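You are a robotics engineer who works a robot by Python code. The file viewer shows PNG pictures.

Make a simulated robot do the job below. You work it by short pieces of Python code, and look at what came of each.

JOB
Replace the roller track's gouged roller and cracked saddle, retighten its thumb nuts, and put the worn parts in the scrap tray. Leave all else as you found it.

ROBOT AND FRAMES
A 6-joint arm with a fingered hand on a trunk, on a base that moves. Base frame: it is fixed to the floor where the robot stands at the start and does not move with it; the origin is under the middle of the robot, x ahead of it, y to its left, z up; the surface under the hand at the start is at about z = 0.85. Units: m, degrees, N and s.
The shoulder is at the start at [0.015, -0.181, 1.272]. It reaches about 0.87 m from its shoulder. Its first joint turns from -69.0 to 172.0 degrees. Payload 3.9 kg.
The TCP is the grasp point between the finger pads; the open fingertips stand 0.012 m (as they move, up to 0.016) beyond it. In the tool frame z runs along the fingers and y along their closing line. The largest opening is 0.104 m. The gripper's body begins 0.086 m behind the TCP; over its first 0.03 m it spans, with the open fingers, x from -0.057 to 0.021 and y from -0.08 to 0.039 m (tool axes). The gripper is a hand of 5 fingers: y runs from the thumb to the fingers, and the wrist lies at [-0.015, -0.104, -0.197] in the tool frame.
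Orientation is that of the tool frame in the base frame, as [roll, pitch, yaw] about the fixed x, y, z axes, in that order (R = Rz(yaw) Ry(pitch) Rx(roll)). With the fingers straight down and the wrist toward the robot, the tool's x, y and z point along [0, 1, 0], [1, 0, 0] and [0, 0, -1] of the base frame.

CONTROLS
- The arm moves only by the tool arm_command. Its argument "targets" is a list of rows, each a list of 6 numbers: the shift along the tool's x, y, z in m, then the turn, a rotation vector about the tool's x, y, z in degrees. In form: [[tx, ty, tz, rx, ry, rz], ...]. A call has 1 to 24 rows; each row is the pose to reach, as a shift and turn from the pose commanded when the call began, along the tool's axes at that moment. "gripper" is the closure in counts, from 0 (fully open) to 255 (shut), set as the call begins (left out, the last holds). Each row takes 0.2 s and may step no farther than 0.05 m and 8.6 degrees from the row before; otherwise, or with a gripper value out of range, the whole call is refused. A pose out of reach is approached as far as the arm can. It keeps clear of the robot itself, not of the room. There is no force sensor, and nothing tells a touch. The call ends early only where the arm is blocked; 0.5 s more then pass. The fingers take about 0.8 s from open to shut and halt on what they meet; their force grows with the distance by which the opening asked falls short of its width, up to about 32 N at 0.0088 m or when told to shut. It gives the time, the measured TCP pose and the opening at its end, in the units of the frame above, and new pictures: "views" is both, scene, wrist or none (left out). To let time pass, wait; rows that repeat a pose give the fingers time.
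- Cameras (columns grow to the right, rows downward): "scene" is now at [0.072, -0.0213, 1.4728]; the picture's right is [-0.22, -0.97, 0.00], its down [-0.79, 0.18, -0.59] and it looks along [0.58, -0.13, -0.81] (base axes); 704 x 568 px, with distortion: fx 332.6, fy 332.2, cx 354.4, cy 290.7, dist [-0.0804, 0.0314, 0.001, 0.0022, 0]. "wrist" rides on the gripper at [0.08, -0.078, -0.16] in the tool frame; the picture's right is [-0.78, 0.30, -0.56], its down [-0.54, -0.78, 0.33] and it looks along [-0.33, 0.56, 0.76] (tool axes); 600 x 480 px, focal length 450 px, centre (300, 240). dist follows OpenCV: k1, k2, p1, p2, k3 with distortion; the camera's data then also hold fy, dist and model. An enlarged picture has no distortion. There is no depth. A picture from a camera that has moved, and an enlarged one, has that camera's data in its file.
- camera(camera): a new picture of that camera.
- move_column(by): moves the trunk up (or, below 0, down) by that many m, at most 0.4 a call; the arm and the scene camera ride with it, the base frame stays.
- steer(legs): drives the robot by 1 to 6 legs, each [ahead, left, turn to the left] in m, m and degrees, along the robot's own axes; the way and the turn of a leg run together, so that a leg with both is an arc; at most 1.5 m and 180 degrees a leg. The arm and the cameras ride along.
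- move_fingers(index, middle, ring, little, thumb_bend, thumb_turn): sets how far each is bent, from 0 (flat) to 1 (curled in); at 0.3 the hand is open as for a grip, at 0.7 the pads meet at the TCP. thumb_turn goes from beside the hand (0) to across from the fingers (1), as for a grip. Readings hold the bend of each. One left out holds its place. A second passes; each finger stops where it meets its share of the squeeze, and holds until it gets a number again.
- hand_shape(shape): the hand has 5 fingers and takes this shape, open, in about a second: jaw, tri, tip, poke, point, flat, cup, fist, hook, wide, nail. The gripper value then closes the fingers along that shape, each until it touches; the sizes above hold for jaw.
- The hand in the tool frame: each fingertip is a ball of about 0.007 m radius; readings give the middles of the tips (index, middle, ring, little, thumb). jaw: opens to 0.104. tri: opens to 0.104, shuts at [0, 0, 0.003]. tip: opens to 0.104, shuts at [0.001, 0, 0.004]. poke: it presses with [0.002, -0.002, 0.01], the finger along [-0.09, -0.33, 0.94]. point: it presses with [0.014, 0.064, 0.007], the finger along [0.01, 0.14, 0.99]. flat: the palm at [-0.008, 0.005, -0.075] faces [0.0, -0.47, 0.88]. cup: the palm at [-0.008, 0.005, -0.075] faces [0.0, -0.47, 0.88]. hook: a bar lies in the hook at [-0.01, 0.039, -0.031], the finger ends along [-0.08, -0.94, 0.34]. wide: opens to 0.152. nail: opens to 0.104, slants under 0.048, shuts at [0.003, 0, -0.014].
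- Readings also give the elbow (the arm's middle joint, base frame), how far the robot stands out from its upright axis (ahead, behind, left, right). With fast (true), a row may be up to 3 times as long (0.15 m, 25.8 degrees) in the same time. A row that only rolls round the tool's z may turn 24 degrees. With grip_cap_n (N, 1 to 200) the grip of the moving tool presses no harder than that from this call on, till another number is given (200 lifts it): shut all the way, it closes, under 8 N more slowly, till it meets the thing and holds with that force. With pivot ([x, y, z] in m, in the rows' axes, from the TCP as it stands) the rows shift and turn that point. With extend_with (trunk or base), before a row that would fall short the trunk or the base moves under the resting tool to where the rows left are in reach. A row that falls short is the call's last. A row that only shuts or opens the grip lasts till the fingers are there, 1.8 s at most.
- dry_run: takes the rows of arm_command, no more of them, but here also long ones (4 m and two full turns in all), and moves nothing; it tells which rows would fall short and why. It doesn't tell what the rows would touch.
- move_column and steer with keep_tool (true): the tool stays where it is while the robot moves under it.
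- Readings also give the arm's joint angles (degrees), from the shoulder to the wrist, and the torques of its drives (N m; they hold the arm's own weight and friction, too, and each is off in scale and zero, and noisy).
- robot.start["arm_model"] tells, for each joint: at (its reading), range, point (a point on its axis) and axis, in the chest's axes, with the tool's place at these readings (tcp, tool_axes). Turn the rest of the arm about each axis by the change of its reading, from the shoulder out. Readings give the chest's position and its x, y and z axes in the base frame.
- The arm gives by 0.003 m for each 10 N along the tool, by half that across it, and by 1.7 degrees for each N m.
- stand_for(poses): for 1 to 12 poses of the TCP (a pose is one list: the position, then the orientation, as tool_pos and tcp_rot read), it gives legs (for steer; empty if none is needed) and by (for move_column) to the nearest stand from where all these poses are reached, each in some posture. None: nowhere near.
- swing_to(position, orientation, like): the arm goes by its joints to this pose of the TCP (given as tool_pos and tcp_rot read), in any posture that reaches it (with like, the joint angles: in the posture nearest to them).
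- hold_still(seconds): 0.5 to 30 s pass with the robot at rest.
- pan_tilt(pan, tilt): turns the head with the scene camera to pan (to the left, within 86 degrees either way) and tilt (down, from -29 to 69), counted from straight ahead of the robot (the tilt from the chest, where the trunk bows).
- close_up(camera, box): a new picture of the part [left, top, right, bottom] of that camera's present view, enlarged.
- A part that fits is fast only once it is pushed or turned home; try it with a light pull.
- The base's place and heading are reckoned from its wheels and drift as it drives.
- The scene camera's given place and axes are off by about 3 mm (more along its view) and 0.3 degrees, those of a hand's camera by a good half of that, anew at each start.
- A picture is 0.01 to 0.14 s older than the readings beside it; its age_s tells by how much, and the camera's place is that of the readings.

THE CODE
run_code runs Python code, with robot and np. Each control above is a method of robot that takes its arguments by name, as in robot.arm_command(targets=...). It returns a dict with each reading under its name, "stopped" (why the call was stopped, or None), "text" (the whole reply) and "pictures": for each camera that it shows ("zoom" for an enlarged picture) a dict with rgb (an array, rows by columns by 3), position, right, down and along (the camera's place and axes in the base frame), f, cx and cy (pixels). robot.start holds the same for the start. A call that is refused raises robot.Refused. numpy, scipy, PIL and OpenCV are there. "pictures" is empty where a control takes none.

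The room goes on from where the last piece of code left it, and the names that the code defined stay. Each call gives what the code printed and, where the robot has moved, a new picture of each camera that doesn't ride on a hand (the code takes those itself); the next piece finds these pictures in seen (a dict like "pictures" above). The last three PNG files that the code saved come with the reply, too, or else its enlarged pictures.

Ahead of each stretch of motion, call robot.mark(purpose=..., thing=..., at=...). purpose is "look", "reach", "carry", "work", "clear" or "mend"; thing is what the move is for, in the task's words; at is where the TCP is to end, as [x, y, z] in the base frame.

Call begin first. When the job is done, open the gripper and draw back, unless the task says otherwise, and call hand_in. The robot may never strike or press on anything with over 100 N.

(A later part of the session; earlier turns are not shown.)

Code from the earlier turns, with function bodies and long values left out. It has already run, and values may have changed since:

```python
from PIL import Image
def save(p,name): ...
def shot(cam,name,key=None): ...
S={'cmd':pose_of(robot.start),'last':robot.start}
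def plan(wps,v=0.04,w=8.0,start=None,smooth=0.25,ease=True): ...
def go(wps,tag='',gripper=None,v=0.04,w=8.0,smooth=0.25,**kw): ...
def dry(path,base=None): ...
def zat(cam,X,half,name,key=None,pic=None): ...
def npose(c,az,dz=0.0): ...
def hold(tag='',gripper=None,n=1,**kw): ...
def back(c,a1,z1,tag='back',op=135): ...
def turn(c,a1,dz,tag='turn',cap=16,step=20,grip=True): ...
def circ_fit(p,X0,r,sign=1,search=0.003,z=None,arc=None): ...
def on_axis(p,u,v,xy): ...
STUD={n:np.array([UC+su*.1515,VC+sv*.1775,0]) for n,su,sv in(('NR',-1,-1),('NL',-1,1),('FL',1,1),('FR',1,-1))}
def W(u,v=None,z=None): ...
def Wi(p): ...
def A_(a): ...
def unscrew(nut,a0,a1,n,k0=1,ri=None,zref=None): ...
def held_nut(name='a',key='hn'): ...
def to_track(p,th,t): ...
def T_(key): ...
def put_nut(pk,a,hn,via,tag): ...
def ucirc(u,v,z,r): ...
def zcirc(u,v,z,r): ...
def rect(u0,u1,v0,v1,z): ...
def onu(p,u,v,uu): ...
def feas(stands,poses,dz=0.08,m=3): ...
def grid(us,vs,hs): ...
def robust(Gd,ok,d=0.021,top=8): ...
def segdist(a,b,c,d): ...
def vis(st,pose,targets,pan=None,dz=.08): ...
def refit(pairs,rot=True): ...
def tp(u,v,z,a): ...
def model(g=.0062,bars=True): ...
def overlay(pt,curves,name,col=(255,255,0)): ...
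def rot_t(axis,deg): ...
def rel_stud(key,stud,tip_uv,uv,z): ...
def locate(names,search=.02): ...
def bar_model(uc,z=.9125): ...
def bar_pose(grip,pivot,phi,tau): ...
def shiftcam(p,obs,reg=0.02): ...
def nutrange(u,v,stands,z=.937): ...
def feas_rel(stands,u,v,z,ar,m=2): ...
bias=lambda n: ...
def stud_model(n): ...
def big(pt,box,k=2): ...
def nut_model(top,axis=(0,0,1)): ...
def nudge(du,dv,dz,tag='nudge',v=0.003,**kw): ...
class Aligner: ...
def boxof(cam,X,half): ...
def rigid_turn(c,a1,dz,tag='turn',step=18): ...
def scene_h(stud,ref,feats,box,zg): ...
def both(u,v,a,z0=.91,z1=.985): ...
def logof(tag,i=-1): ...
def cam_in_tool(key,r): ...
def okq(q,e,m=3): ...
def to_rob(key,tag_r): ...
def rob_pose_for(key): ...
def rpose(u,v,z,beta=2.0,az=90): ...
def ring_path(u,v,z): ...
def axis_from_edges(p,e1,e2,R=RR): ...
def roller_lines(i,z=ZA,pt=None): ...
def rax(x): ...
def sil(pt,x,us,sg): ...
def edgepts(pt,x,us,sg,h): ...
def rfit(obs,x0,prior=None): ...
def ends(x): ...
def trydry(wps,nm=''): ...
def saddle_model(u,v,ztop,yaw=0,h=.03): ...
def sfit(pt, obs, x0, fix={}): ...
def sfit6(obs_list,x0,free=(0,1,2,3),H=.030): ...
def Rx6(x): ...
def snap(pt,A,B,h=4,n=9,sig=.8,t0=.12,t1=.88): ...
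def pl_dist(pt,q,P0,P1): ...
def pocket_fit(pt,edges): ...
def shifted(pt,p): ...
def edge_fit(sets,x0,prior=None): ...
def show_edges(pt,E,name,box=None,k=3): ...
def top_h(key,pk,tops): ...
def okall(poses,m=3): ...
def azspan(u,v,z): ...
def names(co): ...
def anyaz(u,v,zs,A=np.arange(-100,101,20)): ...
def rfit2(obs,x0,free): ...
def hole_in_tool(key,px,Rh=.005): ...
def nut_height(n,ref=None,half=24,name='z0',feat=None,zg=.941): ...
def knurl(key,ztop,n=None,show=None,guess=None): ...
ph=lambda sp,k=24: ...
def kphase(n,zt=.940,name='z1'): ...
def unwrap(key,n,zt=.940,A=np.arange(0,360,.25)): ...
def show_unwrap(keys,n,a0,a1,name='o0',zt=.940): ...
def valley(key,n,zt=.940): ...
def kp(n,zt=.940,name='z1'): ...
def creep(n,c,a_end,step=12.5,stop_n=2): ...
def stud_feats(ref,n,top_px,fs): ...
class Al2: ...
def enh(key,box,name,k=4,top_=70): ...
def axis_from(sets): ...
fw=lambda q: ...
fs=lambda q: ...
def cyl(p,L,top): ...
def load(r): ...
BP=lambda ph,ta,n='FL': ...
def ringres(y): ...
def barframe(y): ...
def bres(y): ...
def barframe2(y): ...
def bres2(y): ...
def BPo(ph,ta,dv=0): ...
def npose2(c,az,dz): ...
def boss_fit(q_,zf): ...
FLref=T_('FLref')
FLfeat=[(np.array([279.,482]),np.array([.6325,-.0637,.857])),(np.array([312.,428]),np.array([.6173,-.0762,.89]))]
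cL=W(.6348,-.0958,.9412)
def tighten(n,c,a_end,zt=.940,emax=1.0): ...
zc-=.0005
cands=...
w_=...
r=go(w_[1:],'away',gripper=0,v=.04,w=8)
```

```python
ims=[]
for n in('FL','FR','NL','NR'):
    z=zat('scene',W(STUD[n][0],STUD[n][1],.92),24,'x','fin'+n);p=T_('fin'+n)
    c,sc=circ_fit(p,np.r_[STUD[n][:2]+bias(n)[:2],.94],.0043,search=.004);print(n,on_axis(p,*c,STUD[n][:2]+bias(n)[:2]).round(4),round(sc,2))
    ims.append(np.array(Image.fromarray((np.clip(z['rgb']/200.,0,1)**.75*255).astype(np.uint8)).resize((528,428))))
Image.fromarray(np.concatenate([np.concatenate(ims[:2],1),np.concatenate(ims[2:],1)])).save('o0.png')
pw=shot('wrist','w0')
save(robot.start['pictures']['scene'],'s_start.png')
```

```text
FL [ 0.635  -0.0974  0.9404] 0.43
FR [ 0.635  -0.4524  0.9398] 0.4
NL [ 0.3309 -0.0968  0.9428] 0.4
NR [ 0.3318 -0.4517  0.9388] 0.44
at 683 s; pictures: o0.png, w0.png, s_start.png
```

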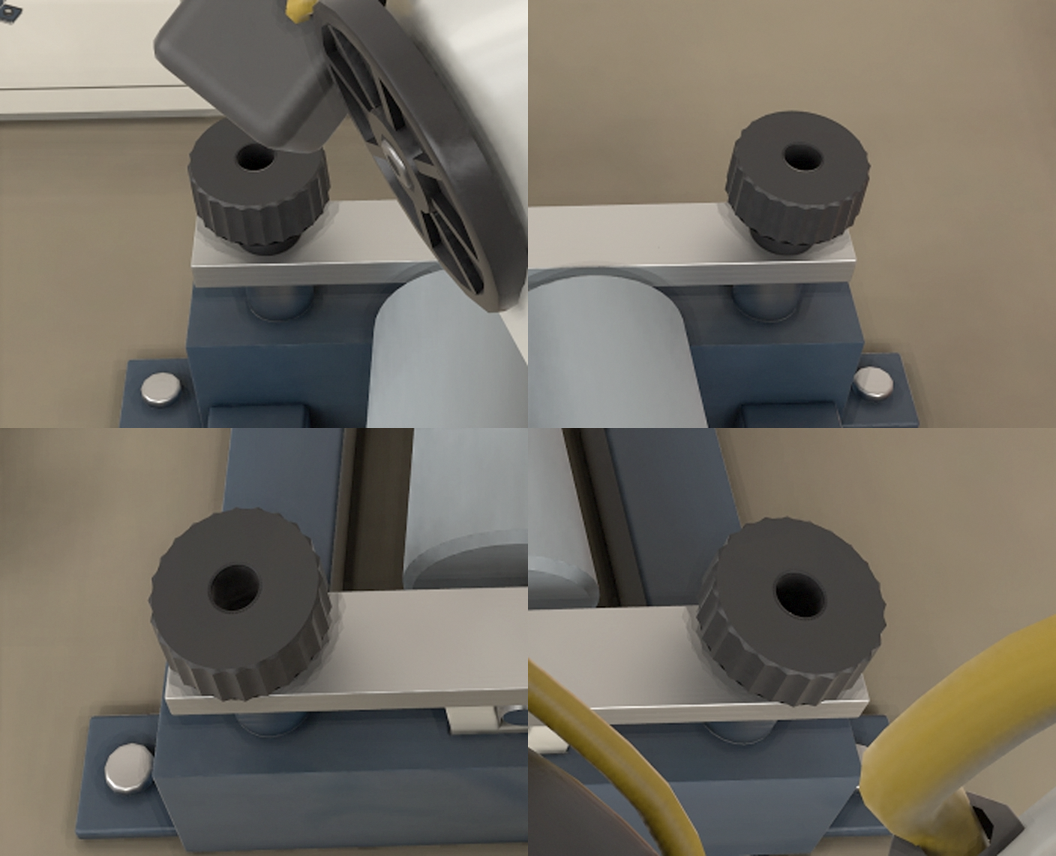

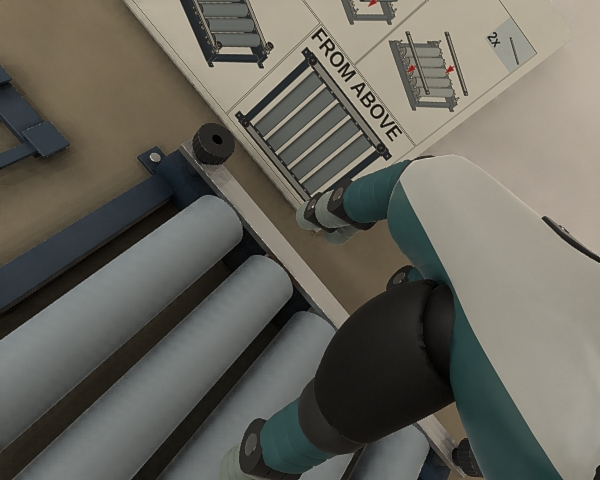

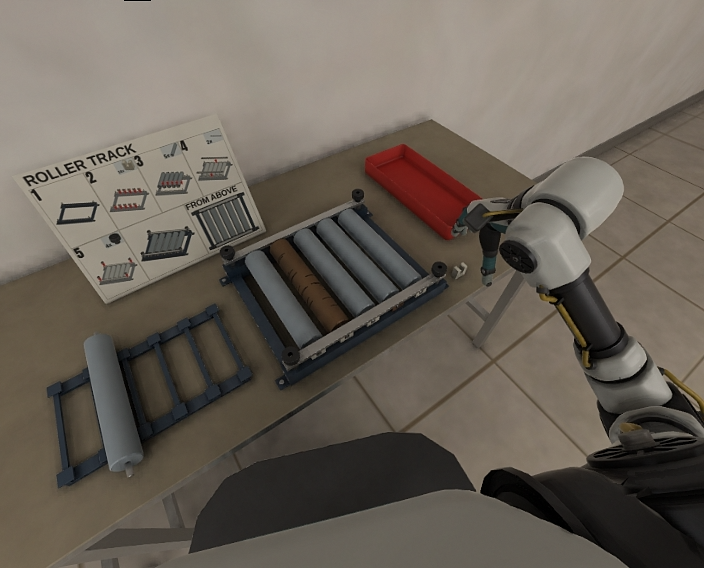

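```python
from PIL import Image
r = robot.camera(camera="scene")
p = r["pictures"]["scene"]
Image.fromarray(np.asarray(p["rgb"]).astype('uint8')).resize((1408,1136), Image.LANCZOS).save("final_scene.png")
r2 = robot.camera(camera="wrist")
p2 = r2["pictures"]["wrist"]
Image.fromarray(np.asarray(p2["rgb"]).astype('uint8')).resize((1200,960), Image.LANCZOS).save("final_wrist.png")
print(r["text"][:1200])
```

```text
taken
at 683 s; pictures: final_scene.png, final_wrist.png
```

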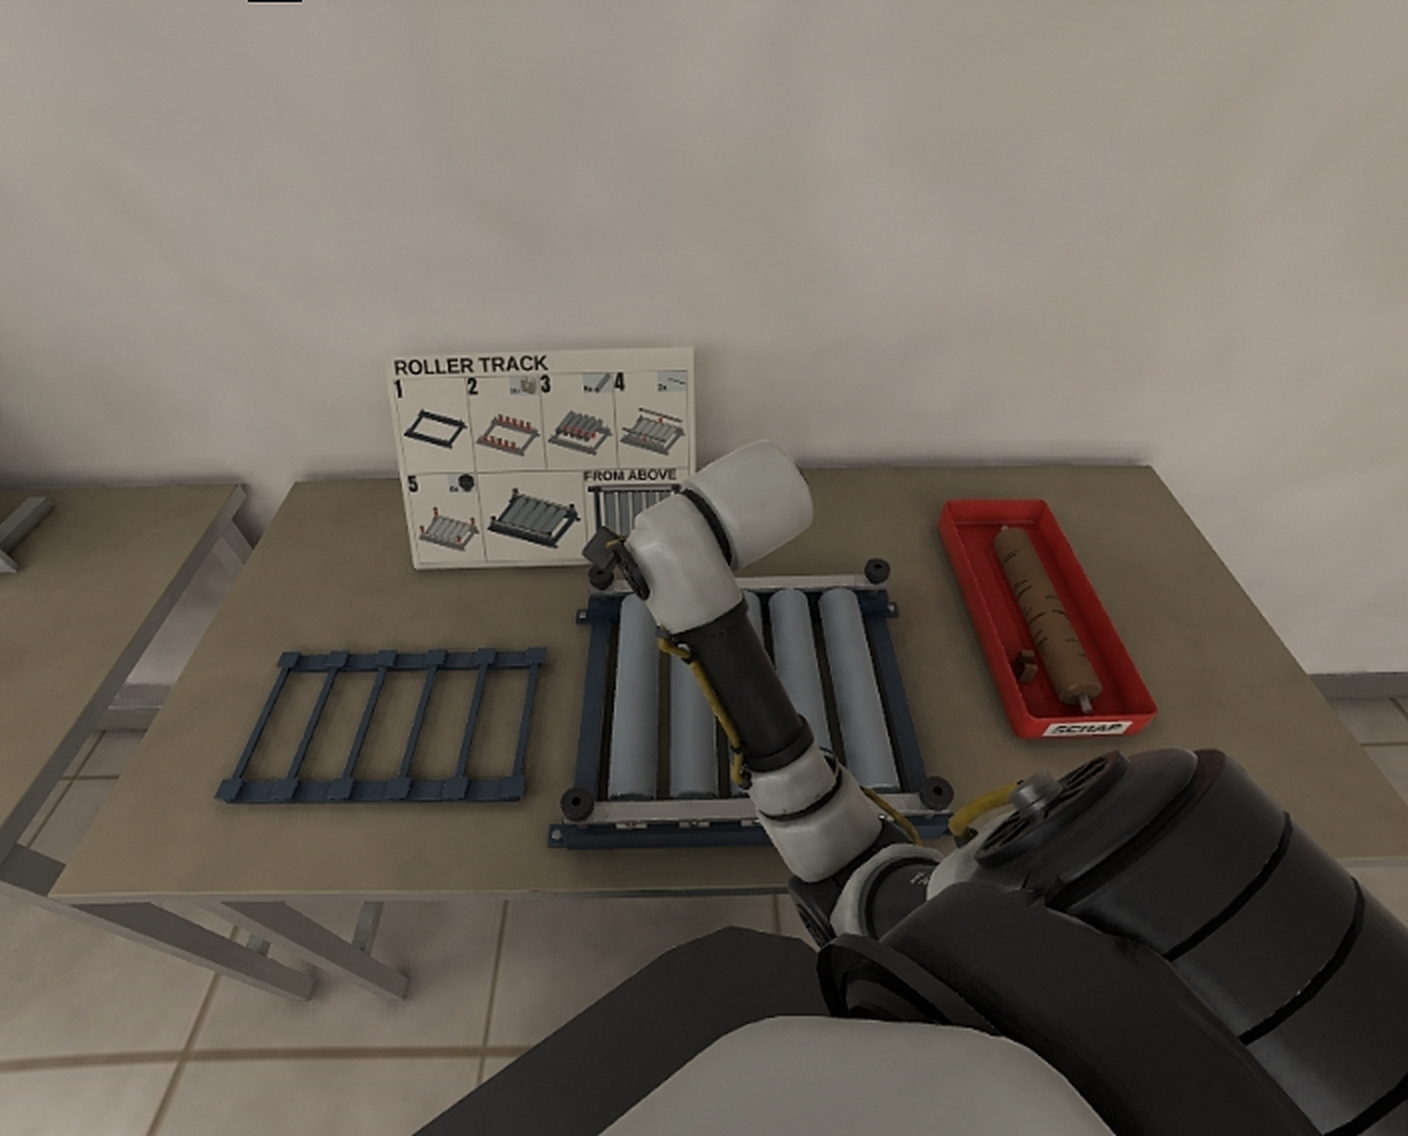

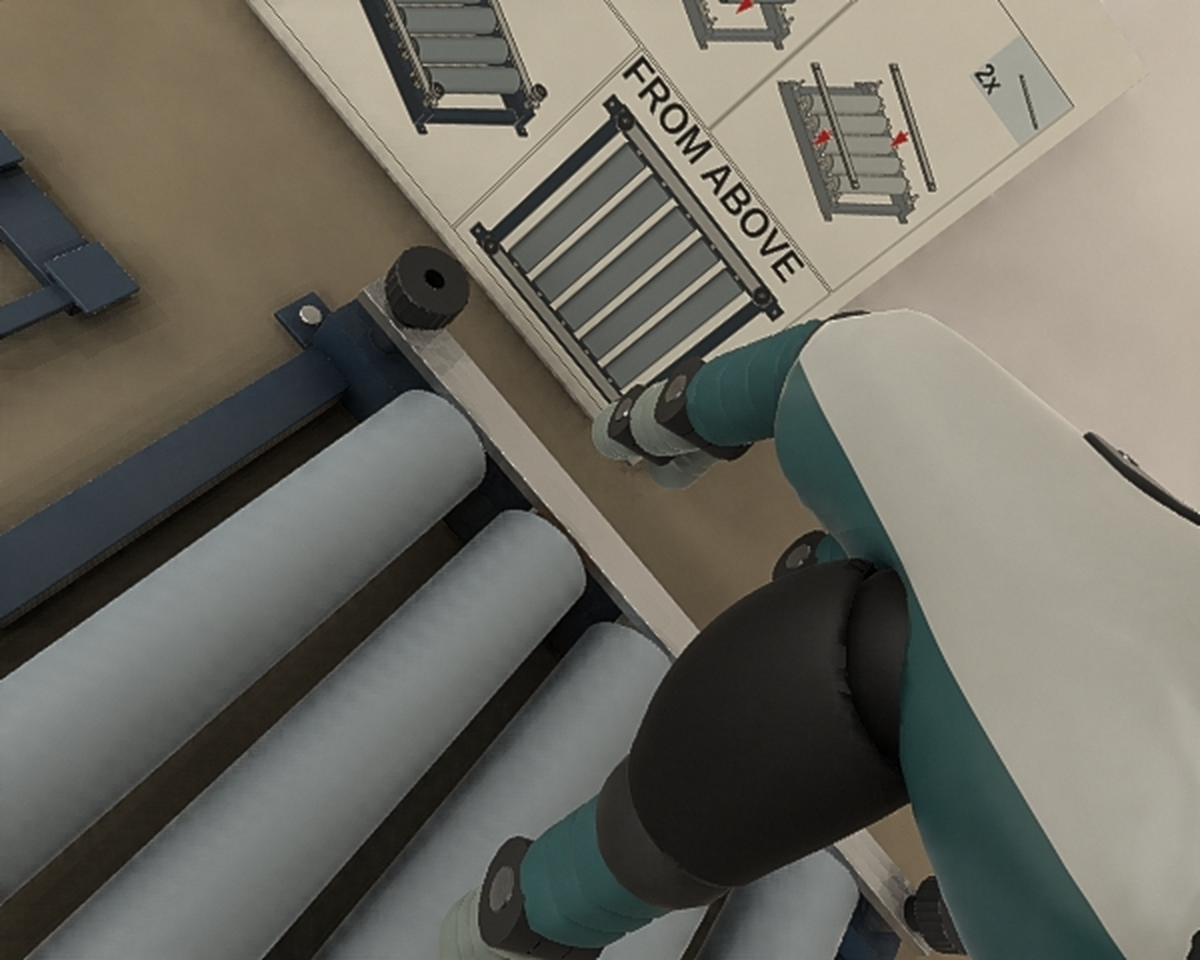

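Request:
hand_in()

```text
Handed in.
```

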